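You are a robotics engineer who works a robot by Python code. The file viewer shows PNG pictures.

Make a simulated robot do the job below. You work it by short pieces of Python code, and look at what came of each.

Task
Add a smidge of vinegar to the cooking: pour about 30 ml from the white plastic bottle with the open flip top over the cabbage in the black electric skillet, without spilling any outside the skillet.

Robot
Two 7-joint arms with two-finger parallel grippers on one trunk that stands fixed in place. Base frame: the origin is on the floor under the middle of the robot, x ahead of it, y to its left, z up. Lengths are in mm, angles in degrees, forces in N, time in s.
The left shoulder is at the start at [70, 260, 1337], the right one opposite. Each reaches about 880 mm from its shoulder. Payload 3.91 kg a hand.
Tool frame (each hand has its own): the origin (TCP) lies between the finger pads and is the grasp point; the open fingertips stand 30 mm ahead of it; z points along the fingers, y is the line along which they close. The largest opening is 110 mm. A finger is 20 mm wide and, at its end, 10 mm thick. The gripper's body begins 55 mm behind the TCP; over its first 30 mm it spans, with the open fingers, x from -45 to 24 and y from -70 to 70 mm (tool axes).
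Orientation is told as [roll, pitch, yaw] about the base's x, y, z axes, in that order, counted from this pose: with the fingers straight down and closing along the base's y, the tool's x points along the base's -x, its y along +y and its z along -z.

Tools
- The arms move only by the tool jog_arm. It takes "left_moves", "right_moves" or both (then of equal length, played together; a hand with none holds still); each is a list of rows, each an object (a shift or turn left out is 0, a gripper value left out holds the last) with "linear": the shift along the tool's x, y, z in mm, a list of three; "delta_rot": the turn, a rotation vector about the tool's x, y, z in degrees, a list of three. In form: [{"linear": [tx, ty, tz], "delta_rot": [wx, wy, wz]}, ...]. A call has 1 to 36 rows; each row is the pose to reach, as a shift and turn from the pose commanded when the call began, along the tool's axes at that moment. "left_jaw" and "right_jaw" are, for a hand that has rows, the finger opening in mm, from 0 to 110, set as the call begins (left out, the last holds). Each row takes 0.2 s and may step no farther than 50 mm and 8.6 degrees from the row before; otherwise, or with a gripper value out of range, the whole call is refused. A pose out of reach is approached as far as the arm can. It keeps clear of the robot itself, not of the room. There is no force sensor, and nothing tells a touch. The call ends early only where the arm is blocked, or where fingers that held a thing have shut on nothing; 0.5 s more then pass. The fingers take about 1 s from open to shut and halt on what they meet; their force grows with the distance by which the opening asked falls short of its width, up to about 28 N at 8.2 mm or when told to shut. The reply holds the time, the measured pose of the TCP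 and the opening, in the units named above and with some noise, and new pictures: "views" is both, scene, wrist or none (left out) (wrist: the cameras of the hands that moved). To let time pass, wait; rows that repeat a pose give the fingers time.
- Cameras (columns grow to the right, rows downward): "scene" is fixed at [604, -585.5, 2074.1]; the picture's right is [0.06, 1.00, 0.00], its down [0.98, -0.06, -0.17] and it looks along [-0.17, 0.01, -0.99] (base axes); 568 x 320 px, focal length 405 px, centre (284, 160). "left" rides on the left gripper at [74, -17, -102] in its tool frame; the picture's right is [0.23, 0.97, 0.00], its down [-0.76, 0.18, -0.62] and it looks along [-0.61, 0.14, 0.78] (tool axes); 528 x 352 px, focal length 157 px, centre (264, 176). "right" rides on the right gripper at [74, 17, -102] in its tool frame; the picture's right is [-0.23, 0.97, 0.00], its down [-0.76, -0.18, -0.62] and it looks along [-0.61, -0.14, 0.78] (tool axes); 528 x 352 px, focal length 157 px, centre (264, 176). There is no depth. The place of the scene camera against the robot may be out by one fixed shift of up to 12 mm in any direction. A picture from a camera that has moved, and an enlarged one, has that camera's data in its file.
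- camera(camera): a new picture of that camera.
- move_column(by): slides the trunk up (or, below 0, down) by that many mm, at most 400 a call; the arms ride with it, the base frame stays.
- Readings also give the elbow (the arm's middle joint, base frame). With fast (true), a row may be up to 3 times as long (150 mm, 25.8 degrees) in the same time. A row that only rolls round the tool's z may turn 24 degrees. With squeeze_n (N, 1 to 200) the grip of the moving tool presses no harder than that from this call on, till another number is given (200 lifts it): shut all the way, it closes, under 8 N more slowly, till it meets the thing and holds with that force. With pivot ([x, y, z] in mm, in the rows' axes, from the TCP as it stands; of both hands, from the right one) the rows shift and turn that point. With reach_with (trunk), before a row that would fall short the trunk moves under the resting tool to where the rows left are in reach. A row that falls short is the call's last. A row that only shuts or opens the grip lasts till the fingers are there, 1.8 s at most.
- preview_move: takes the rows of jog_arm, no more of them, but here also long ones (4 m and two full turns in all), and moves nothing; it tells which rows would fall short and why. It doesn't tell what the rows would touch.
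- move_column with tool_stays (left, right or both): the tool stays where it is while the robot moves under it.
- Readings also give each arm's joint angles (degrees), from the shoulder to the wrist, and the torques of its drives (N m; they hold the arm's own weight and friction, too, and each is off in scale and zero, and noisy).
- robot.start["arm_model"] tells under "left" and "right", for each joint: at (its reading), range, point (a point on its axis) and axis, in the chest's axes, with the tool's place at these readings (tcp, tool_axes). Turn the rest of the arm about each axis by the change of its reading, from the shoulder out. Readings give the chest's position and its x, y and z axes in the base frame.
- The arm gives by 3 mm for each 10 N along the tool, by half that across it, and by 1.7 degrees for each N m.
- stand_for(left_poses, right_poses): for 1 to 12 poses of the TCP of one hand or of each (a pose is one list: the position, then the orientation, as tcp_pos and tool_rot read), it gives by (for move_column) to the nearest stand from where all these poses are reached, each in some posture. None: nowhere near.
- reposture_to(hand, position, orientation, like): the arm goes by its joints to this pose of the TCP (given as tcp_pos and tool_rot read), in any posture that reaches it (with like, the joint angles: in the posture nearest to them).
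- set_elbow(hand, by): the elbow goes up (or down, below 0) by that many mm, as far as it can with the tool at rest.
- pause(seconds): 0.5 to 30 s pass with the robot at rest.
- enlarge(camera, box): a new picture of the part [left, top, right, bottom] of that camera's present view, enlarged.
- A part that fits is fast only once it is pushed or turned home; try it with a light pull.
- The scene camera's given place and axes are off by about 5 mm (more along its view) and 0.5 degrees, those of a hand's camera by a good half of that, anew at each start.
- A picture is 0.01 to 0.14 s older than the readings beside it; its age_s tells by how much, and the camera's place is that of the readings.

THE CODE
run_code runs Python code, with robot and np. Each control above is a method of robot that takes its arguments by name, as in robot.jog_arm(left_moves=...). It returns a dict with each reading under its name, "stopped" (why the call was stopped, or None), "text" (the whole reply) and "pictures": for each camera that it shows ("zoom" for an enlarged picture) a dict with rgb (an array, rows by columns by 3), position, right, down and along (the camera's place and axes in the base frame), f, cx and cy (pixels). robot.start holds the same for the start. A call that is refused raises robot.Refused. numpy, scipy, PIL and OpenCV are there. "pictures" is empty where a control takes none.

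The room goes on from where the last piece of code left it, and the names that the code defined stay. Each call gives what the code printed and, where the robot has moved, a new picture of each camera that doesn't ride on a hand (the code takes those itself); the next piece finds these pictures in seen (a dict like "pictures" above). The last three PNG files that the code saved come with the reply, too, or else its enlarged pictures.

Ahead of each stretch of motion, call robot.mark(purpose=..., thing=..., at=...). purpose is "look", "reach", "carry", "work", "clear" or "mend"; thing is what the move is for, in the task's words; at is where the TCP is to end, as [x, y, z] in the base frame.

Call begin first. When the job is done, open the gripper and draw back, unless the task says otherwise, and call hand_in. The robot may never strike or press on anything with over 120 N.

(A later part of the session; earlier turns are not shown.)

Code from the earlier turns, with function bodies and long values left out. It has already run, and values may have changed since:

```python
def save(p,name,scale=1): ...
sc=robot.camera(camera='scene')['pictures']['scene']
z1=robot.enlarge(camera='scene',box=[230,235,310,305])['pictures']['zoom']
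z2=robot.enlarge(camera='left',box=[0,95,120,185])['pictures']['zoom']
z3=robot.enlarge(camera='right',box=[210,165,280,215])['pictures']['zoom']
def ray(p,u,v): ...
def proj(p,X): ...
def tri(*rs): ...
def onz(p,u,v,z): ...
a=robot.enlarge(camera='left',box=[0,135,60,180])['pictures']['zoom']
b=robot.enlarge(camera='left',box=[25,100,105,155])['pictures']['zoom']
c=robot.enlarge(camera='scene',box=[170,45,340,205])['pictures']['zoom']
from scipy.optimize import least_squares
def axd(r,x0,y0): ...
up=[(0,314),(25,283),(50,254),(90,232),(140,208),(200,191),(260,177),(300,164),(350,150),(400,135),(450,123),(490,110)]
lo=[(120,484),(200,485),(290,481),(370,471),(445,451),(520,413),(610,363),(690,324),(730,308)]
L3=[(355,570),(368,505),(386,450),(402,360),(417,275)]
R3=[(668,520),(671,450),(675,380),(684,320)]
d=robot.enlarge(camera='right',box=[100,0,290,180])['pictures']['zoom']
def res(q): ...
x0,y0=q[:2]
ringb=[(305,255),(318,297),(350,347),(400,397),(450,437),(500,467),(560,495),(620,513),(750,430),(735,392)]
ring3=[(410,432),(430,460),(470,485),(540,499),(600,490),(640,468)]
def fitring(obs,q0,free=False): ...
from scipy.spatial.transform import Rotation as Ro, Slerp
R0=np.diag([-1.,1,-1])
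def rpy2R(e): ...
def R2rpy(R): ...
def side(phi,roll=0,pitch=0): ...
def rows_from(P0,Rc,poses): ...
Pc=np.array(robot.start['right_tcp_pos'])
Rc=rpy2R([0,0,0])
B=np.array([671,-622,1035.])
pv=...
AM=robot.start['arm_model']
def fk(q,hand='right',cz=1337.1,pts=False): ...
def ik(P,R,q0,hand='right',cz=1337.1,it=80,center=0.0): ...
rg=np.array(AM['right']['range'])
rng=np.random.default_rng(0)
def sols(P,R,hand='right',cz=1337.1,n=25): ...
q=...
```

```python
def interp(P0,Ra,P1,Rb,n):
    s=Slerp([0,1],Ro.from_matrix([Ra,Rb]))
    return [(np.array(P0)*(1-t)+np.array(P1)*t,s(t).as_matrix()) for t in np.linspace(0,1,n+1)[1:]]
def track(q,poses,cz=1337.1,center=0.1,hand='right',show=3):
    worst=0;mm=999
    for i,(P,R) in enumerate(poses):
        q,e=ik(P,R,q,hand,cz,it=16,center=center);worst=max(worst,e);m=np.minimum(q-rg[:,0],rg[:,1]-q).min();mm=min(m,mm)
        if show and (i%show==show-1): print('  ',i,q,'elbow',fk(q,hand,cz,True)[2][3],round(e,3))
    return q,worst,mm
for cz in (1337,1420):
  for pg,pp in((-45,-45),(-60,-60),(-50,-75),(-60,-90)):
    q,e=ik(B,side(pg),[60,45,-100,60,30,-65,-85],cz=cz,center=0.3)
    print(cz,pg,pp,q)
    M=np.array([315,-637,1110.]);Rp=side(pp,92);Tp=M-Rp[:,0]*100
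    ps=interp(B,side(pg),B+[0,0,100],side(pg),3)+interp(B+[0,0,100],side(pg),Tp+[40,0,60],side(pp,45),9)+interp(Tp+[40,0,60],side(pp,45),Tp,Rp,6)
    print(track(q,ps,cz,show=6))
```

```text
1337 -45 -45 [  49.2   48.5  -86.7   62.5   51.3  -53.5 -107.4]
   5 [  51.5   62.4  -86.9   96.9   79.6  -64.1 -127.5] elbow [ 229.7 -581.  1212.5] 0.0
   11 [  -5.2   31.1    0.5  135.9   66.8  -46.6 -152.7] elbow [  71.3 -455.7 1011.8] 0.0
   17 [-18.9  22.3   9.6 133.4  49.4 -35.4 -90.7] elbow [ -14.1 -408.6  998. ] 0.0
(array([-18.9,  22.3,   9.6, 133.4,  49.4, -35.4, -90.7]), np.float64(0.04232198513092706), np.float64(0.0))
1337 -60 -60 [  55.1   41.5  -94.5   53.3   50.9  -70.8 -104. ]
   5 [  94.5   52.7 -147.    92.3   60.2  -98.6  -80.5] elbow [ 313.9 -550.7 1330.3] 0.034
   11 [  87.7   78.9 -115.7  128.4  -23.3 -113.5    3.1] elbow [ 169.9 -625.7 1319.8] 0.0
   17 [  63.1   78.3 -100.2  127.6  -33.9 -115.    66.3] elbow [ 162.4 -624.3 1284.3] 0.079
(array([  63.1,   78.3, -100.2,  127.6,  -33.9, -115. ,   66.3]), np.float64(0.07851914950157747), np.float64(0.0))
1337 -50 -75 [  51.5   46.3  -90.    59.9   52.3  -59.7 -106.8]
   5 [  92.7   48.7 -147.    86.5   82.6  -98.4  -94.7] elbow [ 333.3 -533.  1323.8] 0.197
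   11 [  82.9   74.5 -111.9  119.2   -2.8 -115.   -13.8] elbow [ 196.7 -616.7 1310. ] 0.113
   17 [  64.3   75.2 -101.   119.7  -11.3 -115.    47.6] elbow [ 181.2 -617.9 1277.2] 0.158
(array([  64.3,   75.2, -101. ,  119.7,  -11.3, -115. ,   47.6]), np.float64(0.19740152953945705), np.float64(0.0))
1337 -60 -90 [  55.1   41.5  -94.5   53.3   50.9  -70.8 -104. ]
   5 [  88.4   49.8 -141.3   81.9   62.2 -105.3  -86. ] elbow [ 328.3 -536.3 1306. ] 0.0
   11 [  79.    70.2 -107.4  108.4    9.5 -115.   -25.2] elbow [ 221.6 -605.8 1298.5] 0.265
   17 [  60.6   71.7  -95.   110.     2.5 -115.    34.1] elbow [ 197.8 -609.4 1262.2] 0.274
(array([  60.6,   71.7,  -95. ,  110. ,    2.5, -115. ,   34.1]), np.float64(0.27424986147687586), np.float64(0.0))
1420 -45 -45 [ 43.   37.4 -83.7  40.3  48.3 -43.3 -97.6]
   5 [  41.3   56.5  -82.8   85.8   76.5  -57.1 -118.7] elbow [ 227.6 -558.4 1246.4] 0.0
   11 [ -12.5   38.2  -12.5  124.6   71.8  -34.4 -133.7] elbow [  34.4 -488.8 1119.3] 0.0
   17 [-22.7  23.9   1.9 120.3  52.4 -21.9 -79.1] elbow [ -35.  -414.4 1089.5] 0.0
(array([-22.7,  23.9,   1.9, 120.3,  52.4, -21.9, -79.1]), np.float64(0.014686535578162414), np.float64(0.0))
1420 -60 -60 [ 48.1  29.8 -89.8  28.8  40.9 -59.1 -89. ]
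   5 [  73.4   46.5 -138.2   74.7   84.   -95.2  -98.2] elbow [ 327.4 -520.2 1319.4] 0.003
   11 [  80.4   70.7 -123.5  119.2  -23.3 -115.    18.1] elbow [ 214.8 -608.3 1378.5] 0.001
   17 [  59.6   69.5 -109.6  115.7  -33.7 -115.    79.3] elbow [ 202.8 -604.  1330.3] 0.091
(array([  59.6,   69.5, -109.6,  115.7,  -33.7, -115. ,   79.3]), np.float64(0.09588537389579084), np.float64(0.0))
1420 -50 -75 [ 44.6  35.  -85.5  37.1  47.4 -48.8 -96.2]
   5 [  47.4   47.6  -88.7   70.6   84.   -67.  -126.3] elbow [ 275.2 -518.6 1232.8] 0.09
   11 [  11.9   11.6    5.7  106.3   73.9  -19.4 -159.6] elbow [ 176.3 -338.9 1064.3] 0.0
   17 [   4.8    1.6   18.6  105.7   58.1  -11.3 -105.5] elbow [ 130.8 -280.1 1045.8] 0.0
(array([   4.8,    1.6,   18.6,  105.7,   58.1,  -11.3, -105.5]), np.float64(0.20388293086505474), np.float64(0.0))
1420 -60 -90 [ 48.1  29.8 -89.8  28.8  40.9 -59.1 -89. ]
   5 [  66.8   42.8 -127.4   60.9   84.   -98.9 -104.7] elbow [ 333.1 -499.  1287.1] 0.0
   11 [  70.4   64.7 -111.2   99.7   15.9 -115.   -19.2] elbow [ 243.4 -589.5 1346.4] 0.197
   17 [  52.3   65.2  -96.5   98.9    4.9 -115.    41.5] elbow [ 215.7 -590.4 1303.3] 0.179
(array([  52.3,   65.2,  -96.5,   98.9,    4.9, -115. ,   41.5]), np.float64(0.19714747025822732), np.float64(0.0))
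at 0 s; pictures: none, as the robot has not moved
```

```python
def rotm(a,t):
    K=np.array([[0,-a[2],a[1]],[a[2],0,-a[0]],[-a[1],a[0],0]]);return np.eye(3)+np.sin(t)*K+(1-np.cos(t))*K@K
_M={h:(np.array(AM[h]['axis'])/np.linalg.norm(AM[h]['axis'],axis=1)[:,None],np.array(AM[h]['point']),np.array(AM[h]['at']),np.array(AM[h]['tcp']),np.array(AM[h]['tool_axes']).T) for h in AM}
def fk(q,hand='right',cz=1337.1,pts=False):
    ax,pt,at,tcp,ta=_M[hand];R=np.eye(3);t=np.zeros(3);P=[];A=[];th=np.radians(np.array(q)-at)
    for i in range(7):
        P.append(R@pt[i]+t);A.append(R@ax[i]);Ri=rotm(ax[i],th[i]);t=t+R@(pt[i]-Ri@pt[i]);R=R@Ri
    c=np.array([0,0,cz]);T=R@tcp+t+c;Rt=R@ta
    return (T,Rt,np.array(P)+c,np.array(A)) if pts else (T,Rt)
def ikfix(P,R,q0,q3,cz):
    q=np.array(q0,float);q[2]=q3;idx=[0,1,3,4,5,6]
    for k in range(40):
        T,Rt,Ps,As=fk(q,'right',cz,True)
        e=np.r_[(np.array(P)-T)/300,Ro.from_matrix(R@Rt.T).as_rotvec()]
        if np.linalg.norm(e)<1e-3:break
        J=np.r_[np.cross(As,T-Ps).T/300,As.T][:,idx]
        dq=J.T@np.linalg.solve(J@J.T+1e-4*np.eye(6),e);dq*=min(1,0.3/np.abs(dq).max())
        q[idx]+=np.degrees(dq)
    return q,np.linalg.norm(e)
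M=np.array([335,-650,1110.])
for cz in (1337,1425):
  for nm,P,R in (('pre',B-side(-50)[:,2]*120+[0,0,30],side(-50)),('grasp',B,side(-50)),('lift',B+[-40,10,100],side(-45,10)),('mid',[490,-600,1140],side(-38,50)),('pour',M-side(-35,92)[:,0]*100,side(-35,92))):
    print(cz,nm)
    q=np.array([40,50,-80,80,40,-40,-90.])
    for q3 in (-110,-90,-60,-30,0,30,60):
        q,e=ikfix(P,R,q,q3,cz)
        print('   ',q,fk(q,cz=cz,pts=True)[2][3],np.minimum(q-rg[:,0],rg[:,1]-q).min().round(),round(e,3))
```

```text
1337 pre
    [  57.1   41.2 -110.    78.6  119.2  -73.2 -163.8] [ 319.4 -487.1 1163. ] -35.0 0.0
    [  47.1   43.   -90.    82.8  106.3  -62.9 -162.7] [ 288.1 -495.3 1134.2] -22.0 0.0
    [  31.9   39.5  -60.    87.    91.1  -48.7 -167.1] [ 246.5 -480.1 1083.2] -7.0 0.0
    [  20.    28.5  -30.    91.    73.9  -34.3 -175.9] [ 211.6 -426.8 1026.9] -4.0 0.0
    [  15.6    9.7    0.    94.8   50.8  -20.5 -189.5] [ 200.1 -324.1  986.2] -18.0 0.0
    [  21.3  -10.4   30.    97.3   23.5  -12.  -206. ] [ 231.3 -207.   997.4] -34.0 0.001
    [  35.   -23.5   60.    98.    -1.8   -9.9 -221. ] [ 287.8 -133.8 1052.8] -49.0 0.001
1337 grasp
    [  62.2   48.1 -110.    62.7   43.1  -68.4  -88.4] [ 307.9 -521.9 1199.7] 37.0 0.001
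    [  51.5   46.3  -90.    59.9   52.3  -59.7 -106.8] [ 292.2 -512.1 1160.7] 32.0 0.0
    [  39.1   40.5  -60.    58.6   56.   -44.6 -128.1] [ 274.6 -485.5 1110.4] 28.0 0.0
    [  31.1   31.1  -30.    60.    52.   -28.2 -148. ] [ 264.5 -442.2 1066.8] 24.0 0.0
    [  28.4   18.3    0.    63.4   40.3  -12.8 -169.8] [ 268.  -379.1 1035.9] 2.0 0.0
    [  32.2    4.7   30.    66.8   21.4   -2.4 -193.7] [ 292.8 -306.5 1033.3] -22.0 0.0
    [  41.9   -5.2   60.    68.1   -0.7    0.9 -217.8] [ 335.  -252.3 1065.3] -46.0 0.0
1337 lift
    [  69.2   60.7 -110.    87.7   61.8  -69.1 -104.7] [ 263.2 -575.6 1252.7] 22.0 0.0
    [  56.2   60.1  -90.    87.4   63.2  -63.9 -115.4] [ 249.  -572.5 1217.5] 21.0 0.0
    [  38.4   55.4  -60.    87.8   61.2  -55.3 -129.7] [ 229.5 -556.2 1161.3] 23.0 0.0
    [  25.5   44.3  -30.    89.1   53.9  -44.8 -145.8] [ 215.2 -513.2 1094.5] 26.0 0.0
    [  21.3   25.4    0.    91.1   39.2  -33.3 -166. ] [ 223.2 -422.6 1030.2] 6.0 0.0
    [  28.1    4.2   30.    92.8   17.9  -25.3 -188.7] [ 271.1 -302.8 1017.9] -17.0 0.001
    [  42.9  -10.4   60.    93.3   -3.6  -23.5 -209.6] [ 337.8 -217.8 1071.3] -38.0 0.0
1337 mid
    [  55.8   72.8 -110.   115.5  100.   -54.9  -98.3] [ 179.7 -612.7 1249.8] -16.0 0.001
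    [ 40.5  73.5 -90.  116.1  93.8 -53.1 -99. ] [ 159.2 -613.9 1232.9] -10.0 0.0
    [  18.    71.4  -60.   116.8   84.4  -50.6 -100.6] [ 129.7 -610.1 1203.2] -0.0 0.0
    [  -0.9   63.6  -30.   117.8   70.8  -47.3 -103.8] [  93.9 -591.8 1154.4] 13.0 0.0
    [  -8.4   43.4    0.   119.1   45.6  -42.5 -111.5] [  60.2 -519.9 1060.6] 25.0 0.0
    [   1.3   14.    30.   120.     8.9  -39.3 -124.1] [ 104.8 -366.6  974.4] 24.0 0.0
    [  20.9   -6.1   60.   119.7  -24.5  -40.1 -135.9] [ 219.4 -246.4  988.3] 17.0 0.0
1337 pour
    [  37.5   72.8 -110.   131.7  120.   -34.3  -70.3] [ 146.8 -612.7 1219.7] -36.0 0.0
    [ 21.9  73.6 -90.  131.7 113.2 -34.2 -70.3] [ 121.  -614.1 1210.2] -29.0 0.0
    [ -1.3  71.7 -60.  131.7 102.6 -34.1 -70.4] [  82.2 -610.7 1192.5] -19.0 0.0
    [-21.1  64.1 -30.  131.8  87.  -34.  -70.4] [  30.5 -593.7 1160.6] -3.0 0.0
    [-30.   44.5   0.  131.9  56.8 -33.7 -70.6] [ -38.3 -525.1 1087.9] 12.0 0.0
    [-21.   15.1  30.  131.9  11.3 -33.6 -71. ] [ -34.6 -373.4  990.1] 12.0 0.0
    [ -1.2  -5.   60.  131.9 -30.6 -33.6 -71.5] [  77.6 -253.8  957.5] 12.0 0.0
1425 pre
    [  48.4   38.  -110.    64.8   96.   -72.7 -132.4] [ 299.6 -469.6 1207.4] -12.0 0.0
    [  39.9   38.1  -90.    67.    91.2  -60.5 -138.8] [ 273.2 -468.9 1181.9] -7.0 0.001
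    [  27.3   34.   -60.    70.8   81.7  -42.5 -148.6] [ 234.5 -449.3 1140.2] 2.0 0.0
    [  17.5   24.   -30.    75.2   68.2  -24.6 -160.9] [ 201.6 -399.9 1097.7] 11.0 0.0
    [  13.7    8.5    0.    80.    48.    -8.7 -177.3] [ 188.5 -315.7 1068.7] -5.0 0.0
    [  18.    -8.2   30.    83.4   22.1    1.1 -196.6] [ 211.9 -221.3 1075. ] -25.0 0.0
    [  29.5  -19.5   60.    84.3   -4.1    3.3 -215.2] [ 263.2 -158.9 1114.2] -43.0 0.001
1425 grasp
    [  53.6   38.  -110.    42.    34.   -62.2  -71.7] [ 318.3 -469.7 1229.1] 37.0 0.001
    [ 45.7  35.  -90.   36.1  45.3 -50.8 -91.3] [ 304.7 -451.3 1196.3] 34.0 0.0
    [  38.9   28.6  -60.    31.2   51.7  -31.  -113.8] [ 298.9 -417.4 1166.4] 29.0 0.0
    [  35.3   22.4  -30.    32.5   50.2  -11.4 -135.3] [ 297.6 -389.8 1150.4] 30.0 0.0
    [  32.8   15.6    0.    39.1   40.2    4.4 -159.1] [ 293.6 -362.  1135.8] 13.0 0.0
    [  33.6    7.5   30.    45.8   21.2   14.4 -185.8] [ 298.7 -324.5 1129. ] -14.0 0.0
    [  39.3    1.    60.    48.    -3.1   17.1 -213.7] [ 321.1 -293.3 1142.3] -42.0 0.001
1425 lift
    [  59.4   54.  -110.    74.8   61.9  -65.6  -95.4] [ 276.3 -548.8 1290.7] 22.0 0.0
    [  48.1   53.3  -90.    74.4   63.4  -58.1 -107. ] [ 256.8 -544.7 1257.4] 21.0 0.0
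    [  32.9   48.5  -60.    75.1   60.8  -46.2 -122.4] [ 230.  -525.7 1206.4] 23.0 0.0
    [  22.    38.3  -30.    77.    52.7  -33.1 -138.9] [ 209.5 -482.2 1150.8] 31.0 0.0
    [  18.2   22.2    0.    79.8   37.5  -20.2 -158.9] [ 208.9 -402.8 1102. ] 13.0 0.0
    [  23.5    4.4   30.    82.    15.9  -12.  -181.6] [ 244.5 -304.5 1090.8] -10.0 0.0
    [  36.    -8.1   60.    82.4   -6.8  -10.7 -203.5] [ 304.9 -233.1 1128. ] -32.0 0.0
1425 mid
    [  45.6   65.2 -110.   101.    99.7  -52.1  -86.9] [ 194.6 -591.3 1288.1] -16.0 0.0
    [ 32.1  66.1 -90.  102.2  92.1 -48.1 -88.4] [ 166.5 -593.3 1271.3] -8.0 0.0
    [ 12.2  63.4 -60.  103.9  80.9 -42.3 -91.8] [ 125.8 -586.4 1239.6] 3.0 0.0
    [ -4.   54.3 -30.  105.8  65.8 -35.5 -97.6] [  80.5 -558.1 1190.4] 18.0 0.0
    [ -10.2   34.7    0.   108.    41.4  -27.6 -108.5] [  45.1 -475.2 1113.3] 36.0 0.0
    [  -2.5    9.2   30.   109.3    8.6  -22.9 -124. ] [  80.8 -336.  1053.3] 32.0 0.0
    [  14.7   -8.2   60.   109.   -21.9  -24.  -138.5] [ 180.6 -232.4 1062.9] 15.0 0.0
1425 pour
    [  30.1   64.5 -110.   112.6  118.4  -36.4  -57.2] [ 155.7 -589.  1256.3] -34.0 0.0
    [ 16.2  65.7 -90.  113.6 109.1 -33.6 -56.9] [ 121.2 -591.9 1248.3] -25.0 0.0
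    [ -4.6  63.3 -60.  115.   95.4 -29.7 -57.4] [  70.  -585.9 1230.6] -11.0 0.0
    [-21.7  54.2 -30.  116.5  77.1 -25.  -59.6] [   8.5 -557.9 1198. ] 7.0 0.0
    [-28.8  34.    0.  118.2  47.6 -19.5 -65. ] [ -54.1 -471.8 1135.5] 26.0 0.0
    [-21.1   7.4  30.  119.2   8.6 -16.3 -73.8] [ -39.2 -324.1 1067.1] 25.0 0.0
    [ -3.4 -10.5  60.  118.9 -26.8 -17.3 -81.9] [  62.7 -217.5 1047.8] 13.0 0.0
at 0 s; pictures: none, as the robot has not moved
```

```python
q0=np.array(AM['right']['at'])
cz=1425
Ppre=B-side(-42)[:,2]*115+[0,0,60]
qp,e=ikfix(Ppre,side(-42),[17,28,-30,80,55,-20,-150],-30,cz);print(Ppre,qp,e)
for t in np.linspace(0,1,13):
    T,R,Ps,_=fk(q0+(qp-q0)*t,cz=cz,pts=True)
    print(round(t,2),T,'z',np.round(R[:,2],2),'elb',Ps[3],'wr',Ps[6],'cam',T+R@[74,17,-102])
e1=robot.enlarge(camera='scene',box=[130,0,360,90])['pictures']['zoom']; save(e1,'e1.png',2.5)
e2=robot.enlarge(camera='left',box=[0,0,110,75])['pictures']['zoom']; save(e2,'e2.png',2)
```

```text
[ 585.5 -545.  1095. ] [  12.7   33.3  -30.    86.7   61.3  -28.8 -157.4] 0.00027059814485804243
0.0 [ 300.5 -454.5 1436.4] z [ 0.  0. -1.] elb [  50.8 -515.6 1705.1] wr [ 300.4 -454.6 1571.4] cam [ 226.5 -437.5 1538.4]
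0.08 [ 355.3 -449.2 1414.3] z [ 0.2  0.2 -1. ] elb [  57.7 -555.6 1662.9] wr [ 330.9 -474.5 1544.7] cam [ 265.2 -486.7 1495.8]
0.17 [ 409.4 -442.6 1401.9] z [ 0.4  0.4 -0.9] elb [  65.8 -588.5 1615.2] wr [ 360.9 -491.4 1518.1] cam [ 322.9 -521.7 1451.1]
0.25 [ 460.7 -439.9 1397.6] z [ 0.5  0.5 -0.7] elb [  75.1 -613.5 1563.1] wr [ 389.6 -506.5 1491.1] cam [ 389.5 -543.5 1417. ]
0.33 [ 507.1 -445.  1397.6] z [ 0.7  0.6 -0.5] elb [  85.3 -630.1 1508. ] wr [ 416.2 -520.8 1462.5] cam [ 451.8 -559.5 1398.6]
0.42 [ 547.2 -459.6 1396.6] z [ 0.8  0.6 -0.2] elb [  96.1 -637.7 1451. ] wr [ 439.8 -534.  1430.7] cam [ 498.5 -576.9 1391.1]
0.5 [ 579.6 -482.6 1389.2] z [ 0.9  0.5 -0. ] elb [ 107.4 -636.4 1393.6] wr [ 460.  -545.2 1394.2] cam [ 523.9 -596.9 1384.5]
0.58 [ 603.4 -510.8 1370.6] z [0.9 0.3 0.1] elb [ 118.8 -626.  1337.2] wr [ 476.2 -552.3 1352.4] cam [ 528.9 -613.8 1369.4]
0.67 [ 618.1 -539.1 1338.2] z [1.  0.1 0.2] elb [ 130.1 -606.8 1283.1] wr [ 488.  -553.2 1305.1] cam [ 519.9 -619.9 1342.2]
0.75 [ 623.4 -561.6 1291.6] z [ 0.9 -0.1  0.3] elb [ 140.9 -579.4 1232.7] wr [ 494.9 -545.4 1253.4] cam [ 506.2 -609.3 1304.8]
0.83 [ 619.4 -572.8 1232.6] z [ 0.9 -0.3  0.2] elb [ 151.  -544.3 1187. ] wr [ 496.8 -527.1 1199.3] cam [ 495.9 -581.5 1261.7]
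0.92 [ 606.5 -568.2 1165.4] z [ 0.8 -0.5  0.1] elb [ 160.  -502.5 1147.3] wr [ 493.6 -497.  1145.5] cam [ 493.4 -540.  1216.2]
1.0 [ 585.5 -545.  1095. ] z [ 0.7 -0.7  0. ] elb [ 167.8 -454.9 1114.4] wr [ 485.2 -454.7 1095.1] cam [ 498.3 -489.4 1169. ]
at 0 s; pictures: e1.png, e2.png
```

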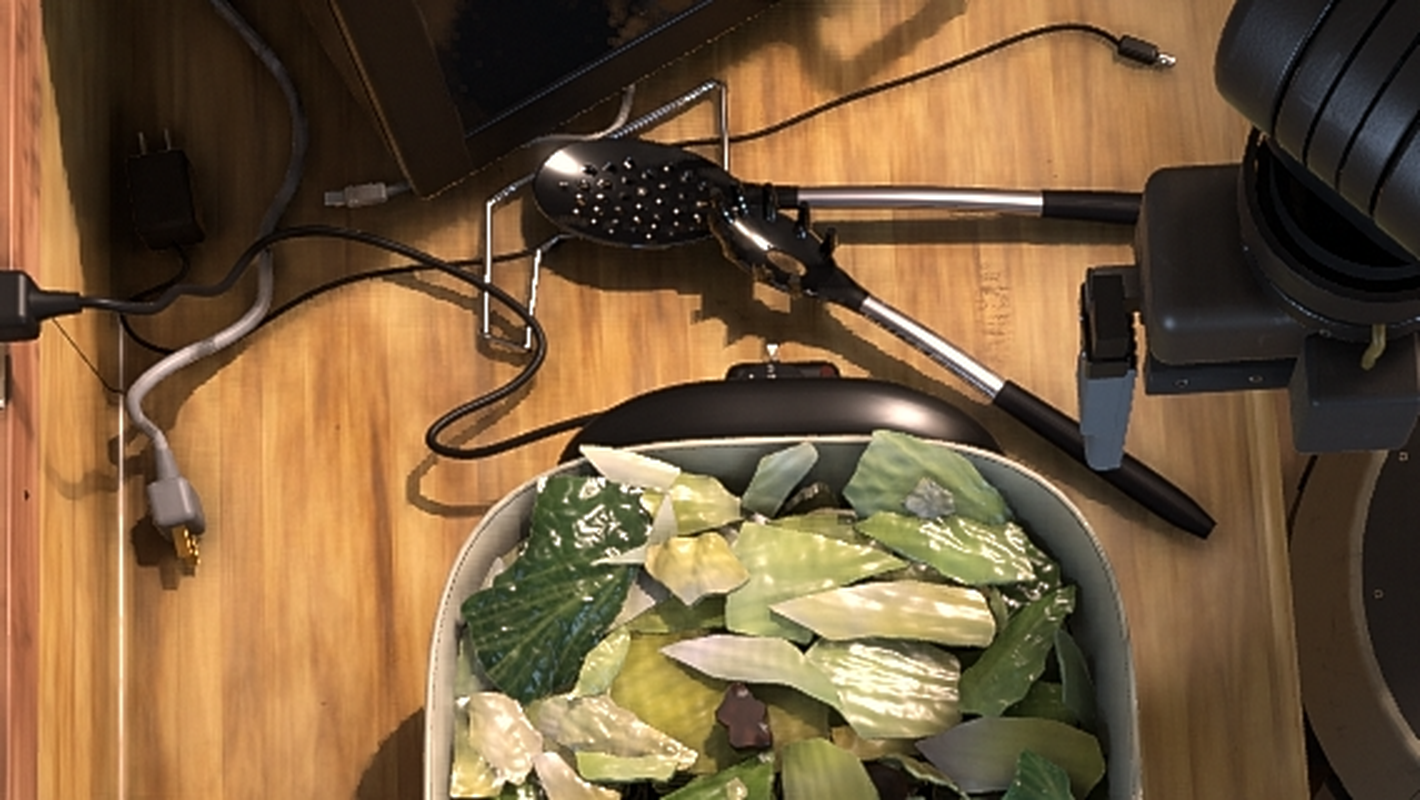

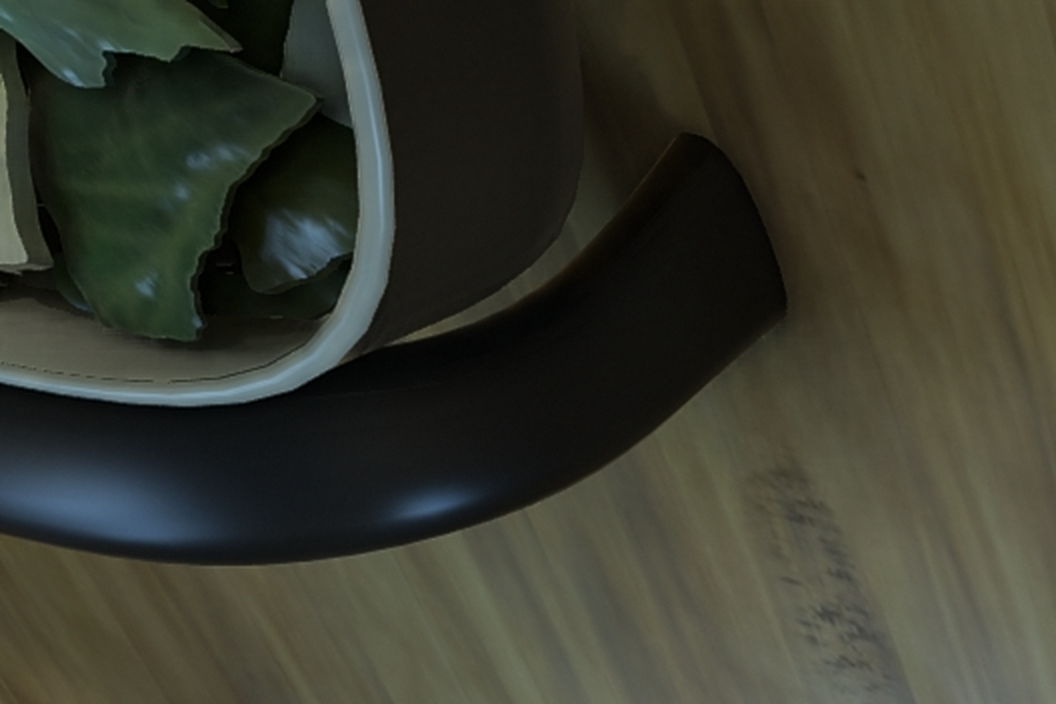

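```python
Ppre=B-side(-42)[:,2]*130+[0,0,75]
robot.mark(purpose='reach',thing='white plastic vinegar bottle',at=[float(v) for v in Ppre])
def show(m,h='right'):
    print('t',m['clock'],'stopped',m['stopped'],'tcp',m[h+'_tcp_pos'],'rot',m[h+'_tool_rot'],'w',m[h+'_width'],'\n q',m[h+'_joint angles'],'elbow',m[h+'_elbow'],'chest',m['chest position'],'\n tq',m[h+'_joint torques'])
m=robot.move_column(by=85);show(m)
a2=robot.enlarge(camera='left',box=[0,90,135,180])['pictures']['zoom']; save(a2,'a2.png',2.5)
a3=robot.enlarge(camera='left',box=[15,135,90,185])['pictures']['zoom']; save(a3,'a3.png',2.5)
d2=robot.enlarge(camera='right',box=[100,0,310,205])['pictures']['zoom']; save(d2,'d2.png',2.5)
```

```text
t 1.6 stopped None tcp [300.6, -455.1, 1432.7] rot [0.1, 0.0, -0.1] w 110.2 
 q [10.0, 136.7, 8.9, 127.2, -71.6, 47.6, 134.9] elbow [50.2, -516.6, 1702.1] chest [-0.3, -0.3, 1422.4] 
 tq [4.61, 15.17, 4.1, -6.74, 0.06, 0.16, 0.09]
at 2 s; pictures: scene, a2.png, a3.png, d2.png
```

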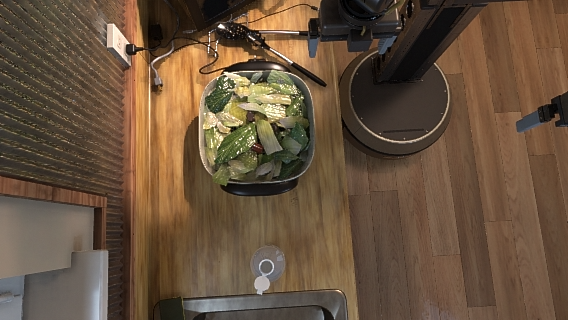

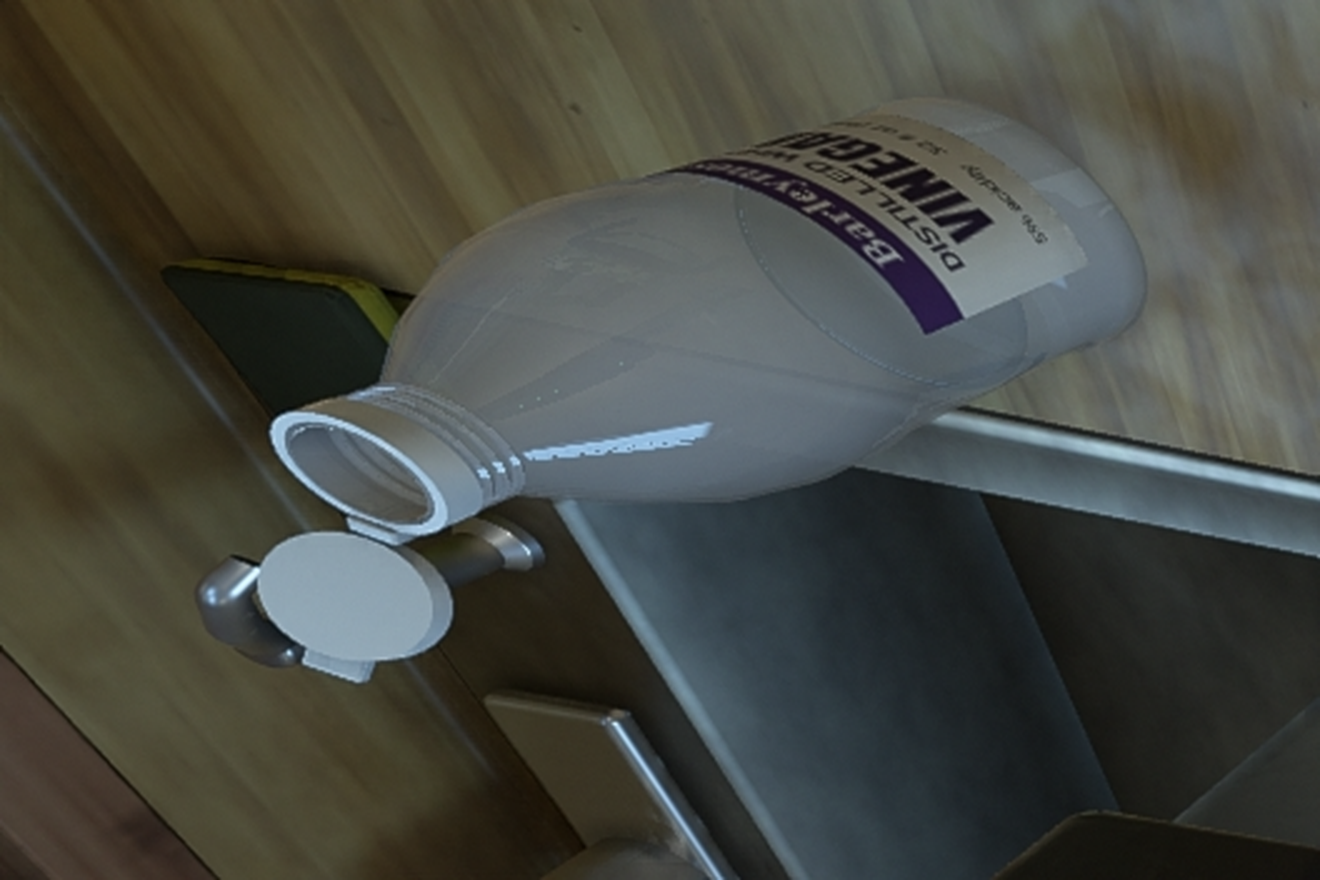

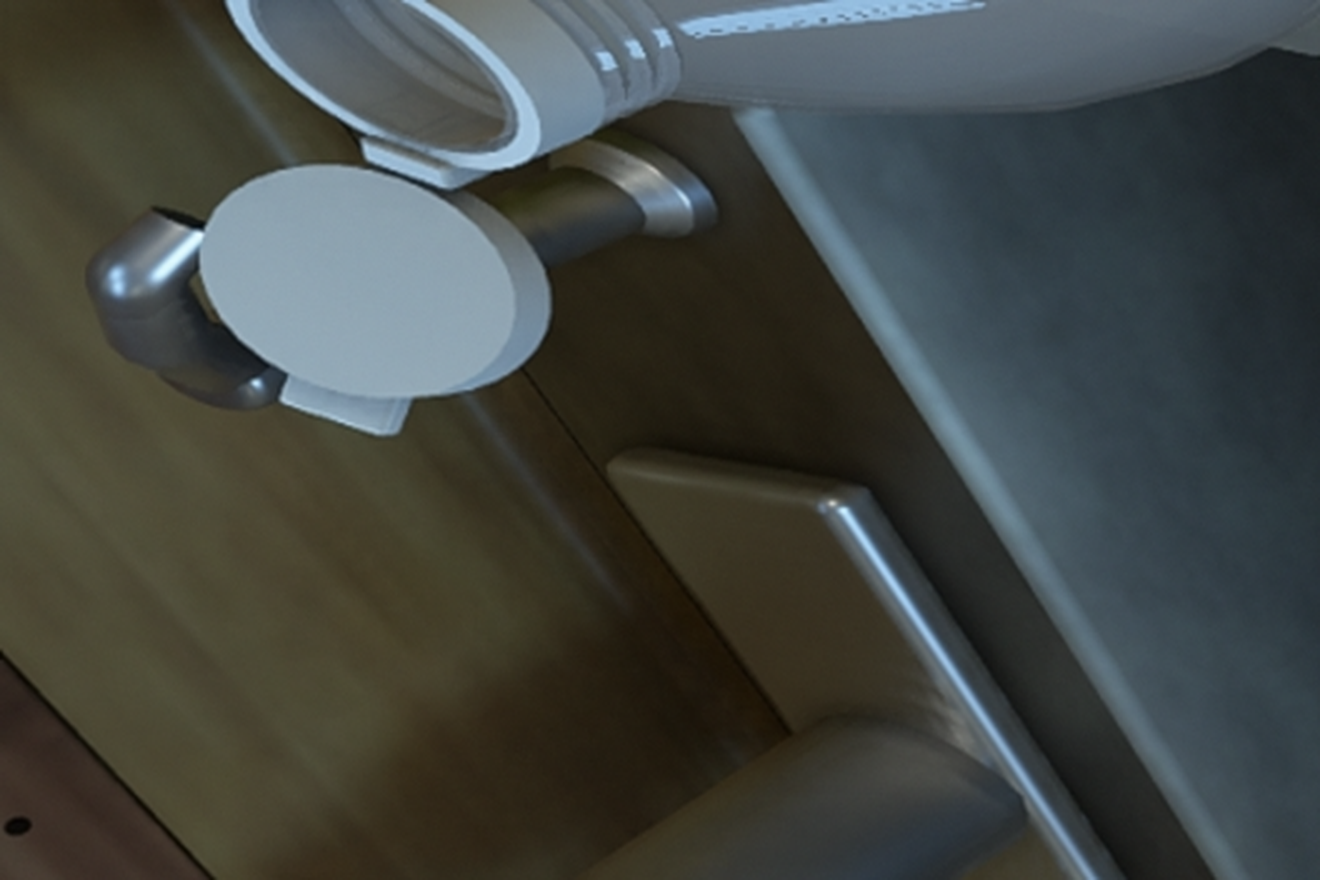

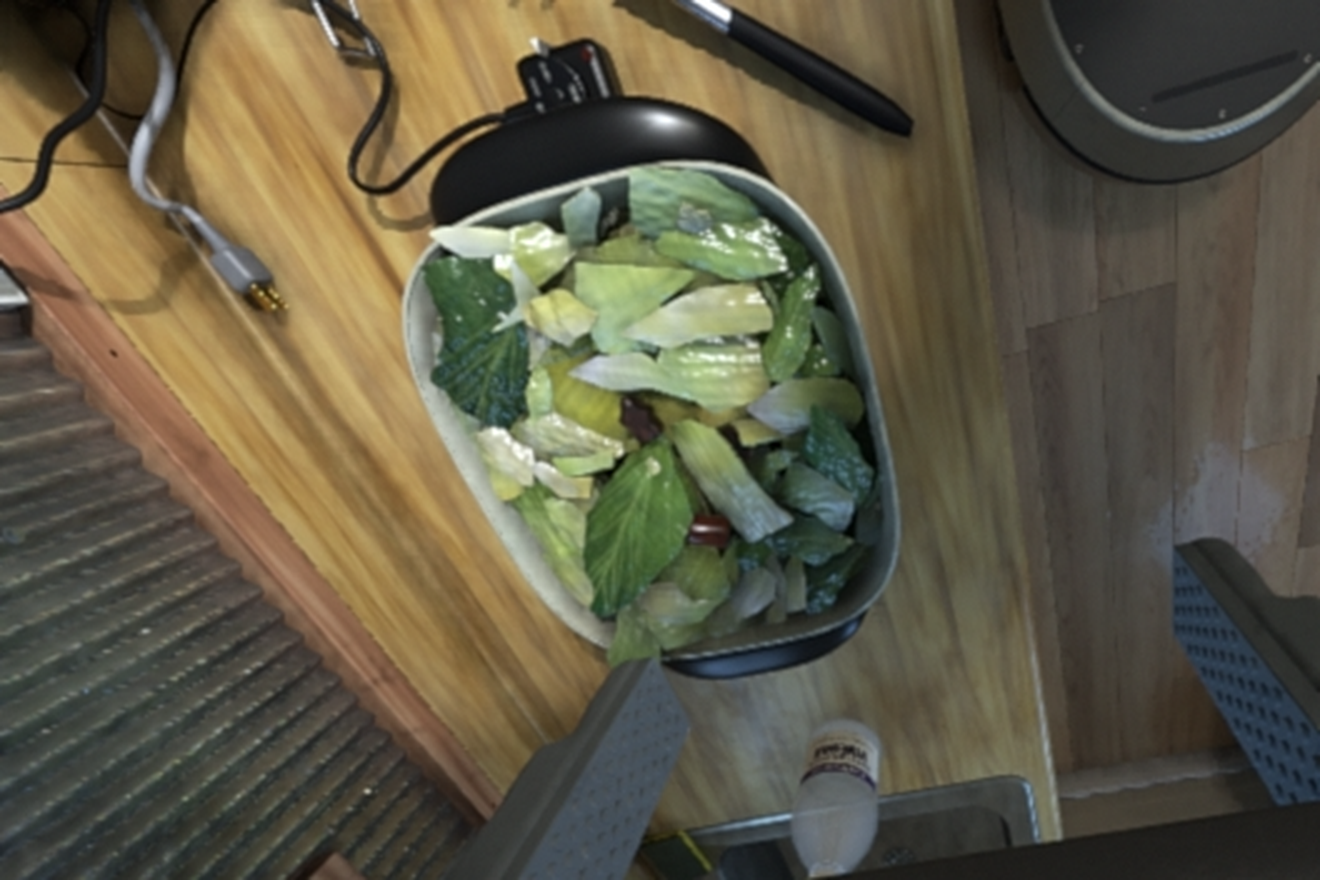

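```python
print('mouth',axd(ray(a2,359/2.5,474/2.5),x0,y0))
print('mouth tri',tri(ray(a2,359/2.5,474/2.5),ray(z1,535.5/2,293/2)))
print('leaf6',tri(ray(e2,318/2,100/2),ray(d,921/2.5,668/2.5),ray(d2,855/2.5,541/2.5)))
for nm,(pc,pd) in dict(leaf1=((429,233),(338,269)),leaf2=((624,333),(607,403)),leaf3=((569,373),(541,455)),leaf4=((793,520),(842,641)),drop=((653,464),(656,572)),tip=((911,127),(996,130))).items():
    print(nm,tri(ray(d2,pc[0]/2.5,pc[1]/2.5),ray(d,pd[0]/2.5,pd[1]/2.5)))
cz=1422.4
for q3 in (-30,-40):
    qp,e=ikfix(Ppre,side(-42),[17,28,-30,80,55,-20,-150],q3,cz);print(Ppre,qp,e)
qp,e=ikfix(Ppre,side(-42),[17,28,-30,80,55,-20,-150],-32,cz)
T0=fk(q0,cz=cz)[0];u=(Ppre-T0)/np.linalg.norm(Ppre-T0)
for t in np.linspace(0,1,13):
    T,R,Ps,_=fk(q0+(qp-q0)*t,cz=cz,pts=True)
    print(round(t,2),T,np.linalg.norm(np.cross(T-T0,u)).round(),'elb',Ps[3],'j5',Ps[4],'wr',Ps[6])
refL=[robot.enlarge(camera='left',box=[65,98,125,138])['pictures']['zoom'] for i in range(3)]; save(refL[0],'refL.png',2.5)
```

```text
mouth (np.float64(-1.0362321285457945), np.float64(1133.3345794260854))
mouth tri (array([ 679.2, -632.4, 1124.6]), [4.187161730940663, 4.18716173094046])
leaf6 (array([ 414.3, -529.3, 1004.5]), [1.2113780413666677, 0.9660190946719938, 0.9733436567962467])
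leaf1 (array([ 169.9, -716.2, 1034.5]), [0.8676370605640426, 0.8676370605640554])
leaf2 (array([ 241.1, -625.3, 1044.4]), [0.9306130571995749, 0.930613057199567])
leaf3 (array([ 255. , -684.7, 1014.1]), [0.6583371165678357, 0.6583371165677637])
leaf4 (array([ 390.1, -574.1,  996.5]), [0.39082183790711067, 0.3908218379070304])
drop (array([ 321.7, -655.2, 1016.6]), [0.6701686000366515, 0.6701686000368305])
tip (array([ 181.3, -428.1,  921.5]), [0.2634152373880571, 0.26341523738812134])
[ 574.4 -535.  1110. ] [  11.6   33.8  -30.    92.7   64.4  -31.  -162.4] 0.0009825363747365938
[ 574.4 -535.  1110. ] [  15.1   38.4  -40.    91.5   70.4  -35.1 -158.5] 5.971784553448874e-06
0.0 [ 300.5 -454.5 1433.8] 0.0 elb [  50.8 -515.6 1702.5] j5 [ 260.1 -413.9 1676.1] wr [ 300.4 -454.6 1568.8]
0.08 [ 354.5 -448.  1409.9] 30.0 elb [  57.8 -555.1 1660.9] j5 [ 271.7 -460.5 1649.4] wr [ 330.3 -473.  1540.3]
0.17 [ 407.7 -438.9 1396.1] 67.0 elb [  65.9 -587.7 1613.9] j5 [ 283.9 -502.2 1613.2] wr [ 359.7 -487.5 1512.5]
0.25 [ 457.9 -432.8 1391.5] 104.0 elb [  75.  -612.7 1562.6] j5 [ 296.5 -537.  1568.4] wr [ 387.6 -499.9 1485.2]
0.33 [ 503.4 -434.2 1392.5] 138.0 elb [  84.9 -629.4 1508.2] j5 [ 309.4 -563.2 1516.3] wr [ 413.3 -511.1 1457.2]
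0.42 [ 542.3 -445.2 1393.8] 165.0 elb [  95.4 -637.5 1451.9] j5 [ 322.2 -579.3 1458.6] wr [ 436.  -521.5 1427. ]
0.5 [ 573.6 -465.5 1389.8] 182.0 elb [ 106.3 -636.8 1395.2] j5 [ 334.5 -584.2 1397.2] wr [ 455.2 -530.3 1393.1]
0.58 [ 596.3 -492.3 1375.4] 188.0 elb [ 117.2 -627.3 1339.3] j5 [ 346.  -577.3 1334.2] wr [ 470.3 -536.  1354.4]
0.67 [ 609.9 -520.6 1347. ] 181.0 elb [ 127.9 -609.2 1285.6] j5 [ 356.1 -558.4 1271.8] wr [ 480.9 -536.4 1310.4]
0.75 [ 614.2 -544.4 1303.8] 159.0 elb [ 138.2 -583.  1235.2] j5 [ 364.6 -527.7 1212.3] wr [ 486.7 -529.3 1262. ]
0.83 [ 609.4 -557.8 1247.2] 121.0 elb [ 147.7 -549.3 1189.4] j5 [ 370.9 -485.8 1157.7] wr [ 487.6 -512.4 1210.8]
0.92 [ 595.9 -555.8 1180.9] 68.0 elb [ 156.2 -508.9 1149.2] j5 [ 374.7 -433.9 1110.2] wr [ 483.4 -484.4 1159.1]
1.0 [ 574.4 -535.  1110. ] 0.0 elb [ 163.5 -462.7 1115.5] j5 [ 375.5 -373.5 1071.3] wr [ 474.1 -444.7 1110. ]
at 2 s; pictures: refL.png
```

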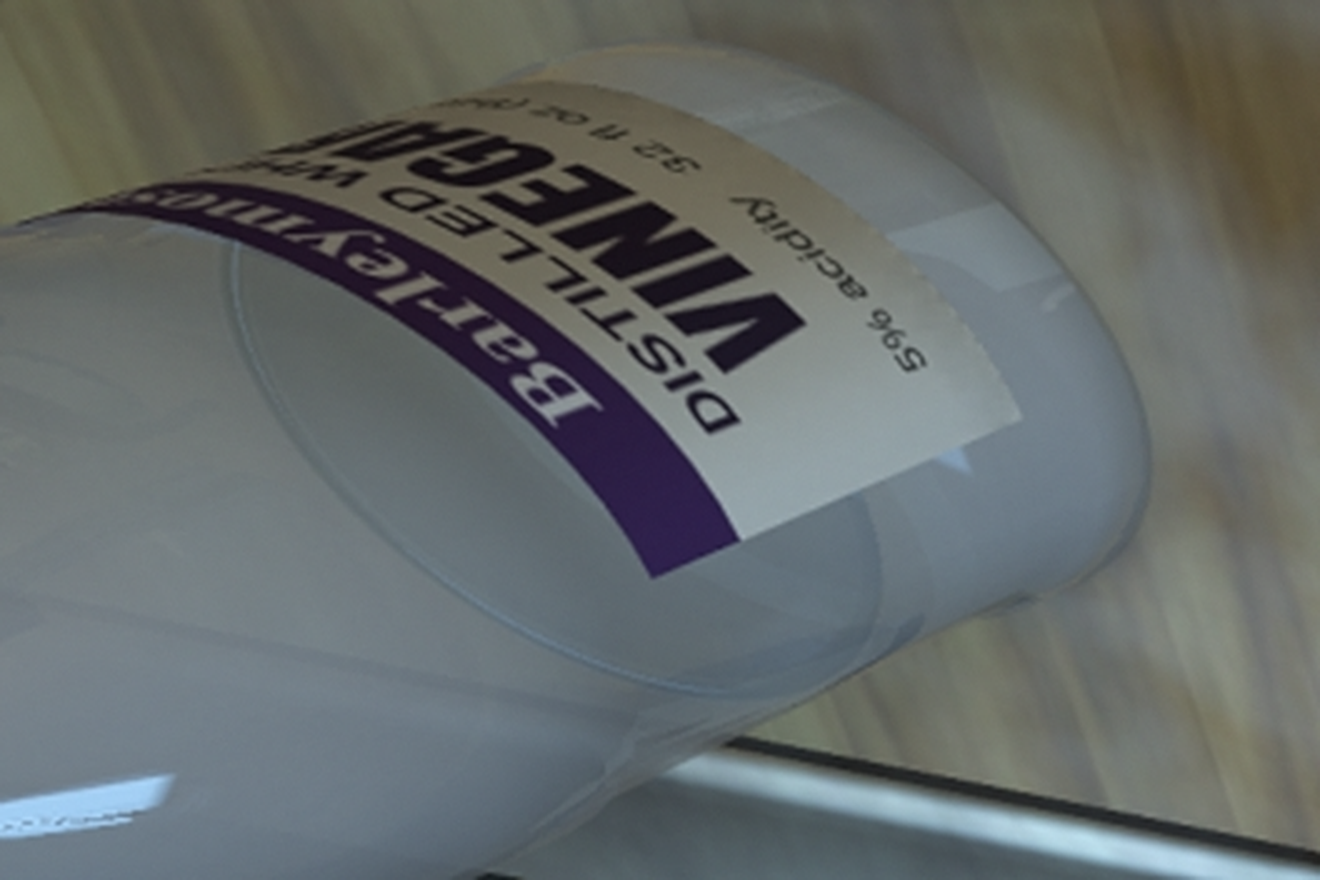

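```python
m=robot.reposture_to(hand='right',position=[float(v) for v in Ppre],orientation=[float(v) for v in R2rpy(side(-42))],like=[float(v) for v in qp]);show(m)
Pc=Ppre.copy();Rc=side(-42)
print(np.round(rpy2R(m['right_tool_rot']),3).tolist())
r1=robot.camera(camera='right')['pictures']['right']; save(r1,'r1.png',2.5)
print({k:v for k,v in r1.items() if k!='rgb'})
```

```text
solution.py:74: UserWarning: Gimbal lock detected. Setting third angle to zero since it is not possible to uniquely determine all angles.
t 6.3 stopped None tcp [574.7, -535.5, 1109.7] rot [-61.2, 89.8, 76.8] w 110.2 
 q [87.5, 44.8, -145.7, 97.2, -26.7, -97.8, -5.9] elbow [348.1, -514.2, 1384.2] chest [-0.4, -0.0, 1422.3] 
 tq [14.87, 0.65, 3.76, -0.45, 0.22, -0.84, 0.12]
[[-0.001, -0.669, 0.743], [-0.003, -0.743, -0.669], [1.0, -0.003, -0.002]]
{'position': array([ 487.5, -480.7, 1184.9]), 'right': array([-0.6, -0.7, -0.2]), 'down': array([-0.3,  0.5, -0.8]), 'along': array([ 0.7, -0.4, -0.6]), 'f': 156.9, 'cx': 264.0, 'cy': 176.0, 'age_s': 0.043}
at 6 s; pictures: scene, r1.png
```

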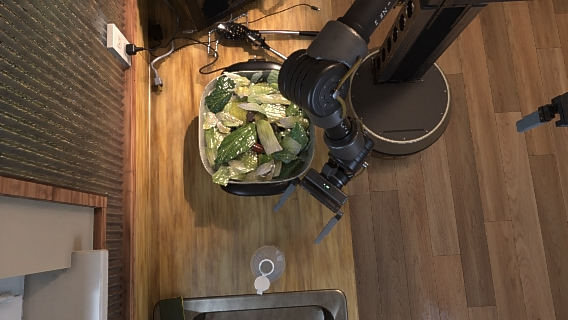

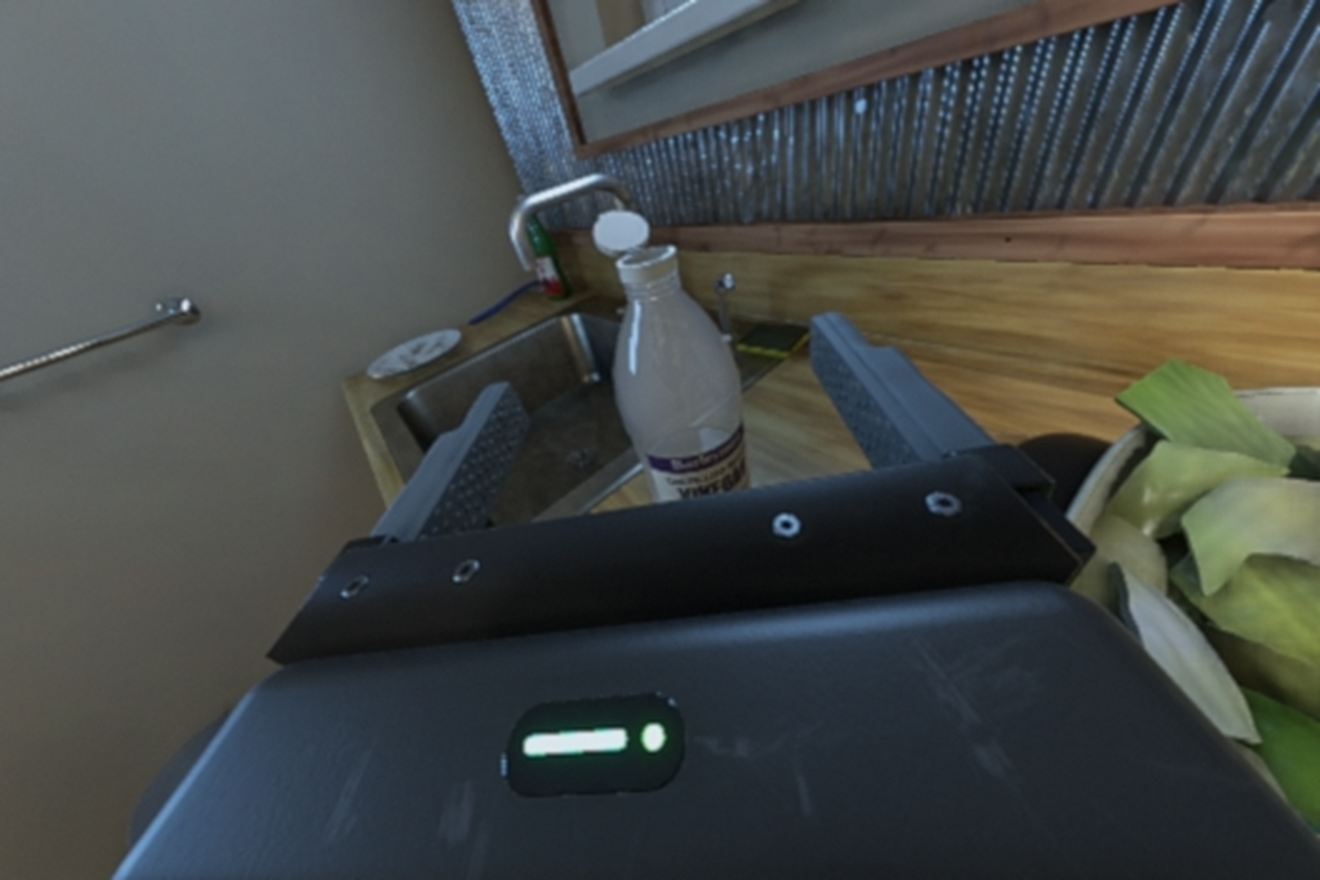

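```python
import warnings;warnings.filterwarnings('ignore')
g1=robot.enlarge(camera='right',box=[215,80,320,150])['pictures']['zoom']; save(g1,'g1.png',2.5)
g2=robot.enlarge(camera='right',box=[222,135,327,205])['pictures']['zoom']; save(g2,'g2.png',2.5)
def pose(phi,tilt,beta):
    # upright heading phi; tilt the bottle toward tool direction (cos b * y + sin b * z)
    bt=np.radians(beta);ax=np.array([0,-np.sin(bt),np.cos(bt)])
    return side(phi)@Ro.from_rotvec(ax*np.radians(tilt)).as_matrix()
M=np.array([335,-645,1100.])
qn=np.array(m['right_joint angles'])
for pg,pp,be in((-55,-40,0),(-60,-45,15),(-65,-50,25),(-70,-70,30),(-70,-90,30),(-75,-70,40),(-65,-60,20)):
    Rp=pose(pp,90,be);Tp=M-Rp[:,0]*98
    key=[(B-side(pg)[:,2]*60+[0,0,15],side(pg)),(B,side(pg)),(B+[-20,0,90],side(pg)),((B+Tp)/2+[-20,0,90],pose((pg+pp)/2,35,be)),(Tp+[15,0,35],pose(pp,70,be)),(Tp,Rp),(Tp,pose(pp,95,be))]
    pv=robot.preview_move(right_moves=rows_from(Pc,Rc,key))
    print(pg,pp,be,Tp,pv['text'])
    q=qn;prev=(Pc,Rc)
    for k in key:
        q,w,mm=track(q,interp(*prev,*k,5),cz,center=0.02,show=0);prev=k
        print('    ',q,fk(q,cz=cz,pts=True)[2][3],round(w,3),round(mm))
```

```text
-55 -40 0 [ 398.  -569.9 1100. ] right hand would fall short: row 5, 6, 7 (row 5: joint 3, 6 at its end (1 is at the shoulder); short by 14.0 mm and 4.0 degrees; another posture of the arm reaches the last pose; with reach_with the robot looks for a place from which the rows are in reach)
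     [  70.4   37.6 -126.    64.5  -26.1  -85.8  -14. ] [ 360.9 -470.8 1300. ] 0.0 6
     [  66.9   32.3 -131.6   43.6  -17.8  -70.   -16.7] [ 367.6 -442.3 1273.3] 0.0 15
     [  81.6   44.4 -131.4   70.5  -23.4  -81.1  -19.4] [ 350.6 -508.  1360.6] 0.0 15
     [  95.6   57.4 -147.   107.2  -35.4 -100.6   32. ] [ 289.5 -569.6 1418.1] 0.012 0
     [  86.3   63.9 -146.3  120.3  -50.3 -115.    83.9] [ 249.6 -592.2 1385.2] 0.067 0
     [  79.5   60.6 -147.   116.2  -45.9 -115.   106.6] [ 262.3 -581.3 1360.6] 0.105 0
     [  79.5   60.6 -147.   116.2  -45.9 -115.   111.6] [ 262.3 -581.3 1360.5] 0.105 0
-60 -45 15 [ 384.  -560.1 1100. ] every row is in reach
     [  67.    36.7 -117.2   60.3  -25.4  -87.6  -20. ] [ 359.  -463.8 1284.5] 0.0 9
     [  64.2   31.  -123.3   38.6  -17.6  -71.1  -22.5] [ 366.5 -432.6 1260.1] 0.0 24
     [  77.2   44.5 -121.    67.3  -25.6  -83.8  -23.6] [ 347.7 -506.2 1343. ] 0.0 24
     [  97.2   63.9 -142.   112.1  -25.4  -94.2   13.9] [ 255.5 -591.1 1421.5] 0.0 5
     [  92.7   68.1 -145.5  128.4  -70.4 -106.4   93.6] [ 228.5 -604.4 1404.4] 0.0 0
     [  82.    65.  -144.2  123.4  -80.8 -113.1  129.5] [ 241.  -595.2 1373.3] 0.0 2
     [  80.9   65.3 -143.2  122.9  -84.  -114.4  137.2] [ 239.  -595.8 1370.4] 0.0 0
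-65 -50 25 [ 376.4 -556.2 1100. ] right hand would fall short: row 6, 7 (row 6: joint 3, 5 at its end (1 is at the shoulder); short by 37.0 mm and 19.0 degrees; another posture of the arm reaches the last pose; with reach_with the robot looks for a place from which the rows are in reach)
     [  64.1   34.7 -109.9   55.1  -24.3  -89.   -25.3] [ 360.3 -451.4 1270.2] 0.0 11
     [  61.5   28.5 -116.    31.8  -16.4  -71.4  -28.3] [ 367.6 -416.  1245.9] 0.0 29
     [  73.2   43.7 -112.    63.6  -26.9  -86.5  -27.6] [ 347.7 -500.3 1326.7] 0.0 29
     [  75.8   71.9 -108.3  113.5  -26.   -92.7   -3.1] [ 208.6 -610.4 1377.5] 0.0 22
     [  97.8   67.6 -147.   132.4  -84.   -96.3  103.4] [ 231.9 -603.3 1418.6] 0.004 0
     [  90.9   60.7 -147.   127.6  -84.  -108.4  150.2] [ 270.5 -581.4 1399.9] 0.453 0
     [  91.3   60.5 -147.   127.1  -84.  -111.5  159.4] [ 271.8 -580.7 1401.1] 0.55 0
-70 -70 30 [ 398.  -569.9 1100. ] right hand would fall short: row 6, 7 (row 6: the arm can't take that pose from this posture; short by 24.0 mm and 12.0 degrees; another posture of the arm reaches the last pose; with reach_with the robot looks for a place from which the rows are in reach)
     [  62.    31.8 -104.2   48.6  -22.7  -89.8  -30.1] [ 364.6 -433.5 1257.6] 0.0 13
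     [  58.7   23.8 -109.3   20.6  -13.   -69.7  -35.5] [ 370.7 -385.9 1228. ] 0.0 19
     [  70.2   41.8 -104.6   59.   -29.   -88.8  -29.6] [ 351.6 -489.6 1312.8] 0.0 26
     [  41.2   67.   -61.6  107.9  -16.6 -100.1  -27.2] [ 195.  -597.6 1302.3] 0.0 15
     [ 22.4  83.8 -59.5 128.9  -3.2 -87.8   6.2] [ 110.2 -633.2 1366.3] 0.0 15
     [  97.4   52.6 -147.   127.3  -84.   -84.6  156.1] [ 314.5 -550.2 1428.1] 0.452 0
     [  98.6   48.5 -147.   129.2  -84.   -86.8  172. ] [ 334.2 -532.1 1436.2] 0.692 0
-70 -90 30 [ 419.9 -596.  1100. ] right hand would fall short: row 5, 6, 7 (row 5: the arm would meet the robot's body; short by 94.0 mm and 36.0 degrees; another posture of the arm reaches the last pose; with reach_with the robot looks for a place from which the rows are in reach)
     [  62.    31.8 -104.2   48.6  -22.7  -89.8  -30.1] [ 364.6 -433.5 1257.6] 0.0 13
     [  58.7   23.8 -109.3   20.6  -13.   -69.7  -35.5] [ 370.7 -385.9 1228. ] 0.0 19
     [  70.2   41.8 -104.6   59.   -29.   -88.8  -29.6] [ 351.6 -489.6 1312.8] 0.0 26
     [  39.    60.8  -53.    99.9  -17.1 -105.9  -30.4] [ 214.2 -578.3 1274.4] 0.0 9
     [  13.5   69.6  -39.1  118.5   11.9 -103.9  -15. ] [ 128.5 -607.8 1282.3] 0.0 9
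     [  8.7  76.3 -46.3 120.1  14.9 -89.6  11.7] [ 108.  -622.2 1315.6] 0.0 14
     [ 10.5  78.5 -49.8 120.7  13.  -86.5  20.4] [ 107.7 -625.9 1329.1] 0.0 23
-75 -70 40 [ 384.  -560.1 1100. ] right hand would fall short: row 2 (row 2: the arm is stretched; short by 12.0 mm and 0.0 degrees; another posture of the arm reaches the last pose; with reach_with the robot looks for a place from which the rows are in reach)
     [ 60.6  27.7 -99.8  40.1 -20.6 -89.5 -34.5] [ 371.7 -408.9 1246.7] 0.0 15
     [  56.6   24.4 -100.    21.5    0.2  -74.5  -51.7] [ 365.3 -388.4 1221.5] 0.023 9
     [  65.8   41.5 -100.4   57.    -2.4  -92.2  -55.5] [ 344.5 -487.8 1292.8] 0.0 23
     [  44.9   68.2  -71.7  109.6   16.  -101.2  -54.8] [ 195.3 -600.3 1310.4] 0.0 14
     [  9.4  75.1 -56.4 132.1  81.6 -85.  -81.5] [ 106.8 -619.  1305. ] 0.0 2
     [  12.6    2.7   40.   128.5   76.6  -93.6 -172. ] [ 175.5 -297.7 1059.7] 0.097 0
     [  24.1   -6.2   59.1  128.1   53.4  -97.1 -172. ] [ 239.3 -245.7 1082.9] 0.082 0
-65 -60 20 [ 398.  -569.9 1100. ] every row is in reach
     [  64.1   34.7 -109.9   55.1  -24.3  -89.   -25.3] [ 360.3 -451.4 1270.2] 0.0 11
     [  61.5   28.5 -116.    31.8  -16.4  -71.4  -28.3] [ 367.6 -416.  1245.9] 0.0 29
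     [  73.2   43.7 -112.    63.6  -26.9  -86.5  -27.6] [ 347.7 -500.3 1326.7] 0.0 29
     [ 67.2  69.5 -98.4 108.9 -20.2 -97.5  -8.9] [ 217.1 -603.4 1355.9] 0.0 18
     [  76.4   77.6 -114.7  127.5  -50.5  -95.8   59.8] [ 172.6 -623.4 1384.5] 0.0 16
     [  76.5   69.9 -124.6  123.8  -80.4  -99.5  118.2] [ 215.6 -606.4 1369.6] 0.0 4
     [  78.5   68.5 -128.7  123.5  -84.  -100.5  128.9] [ 224.  -603.1 1371.7] 0.0 0
at 6 s; pictures: scene, g1.png, g2.png
```

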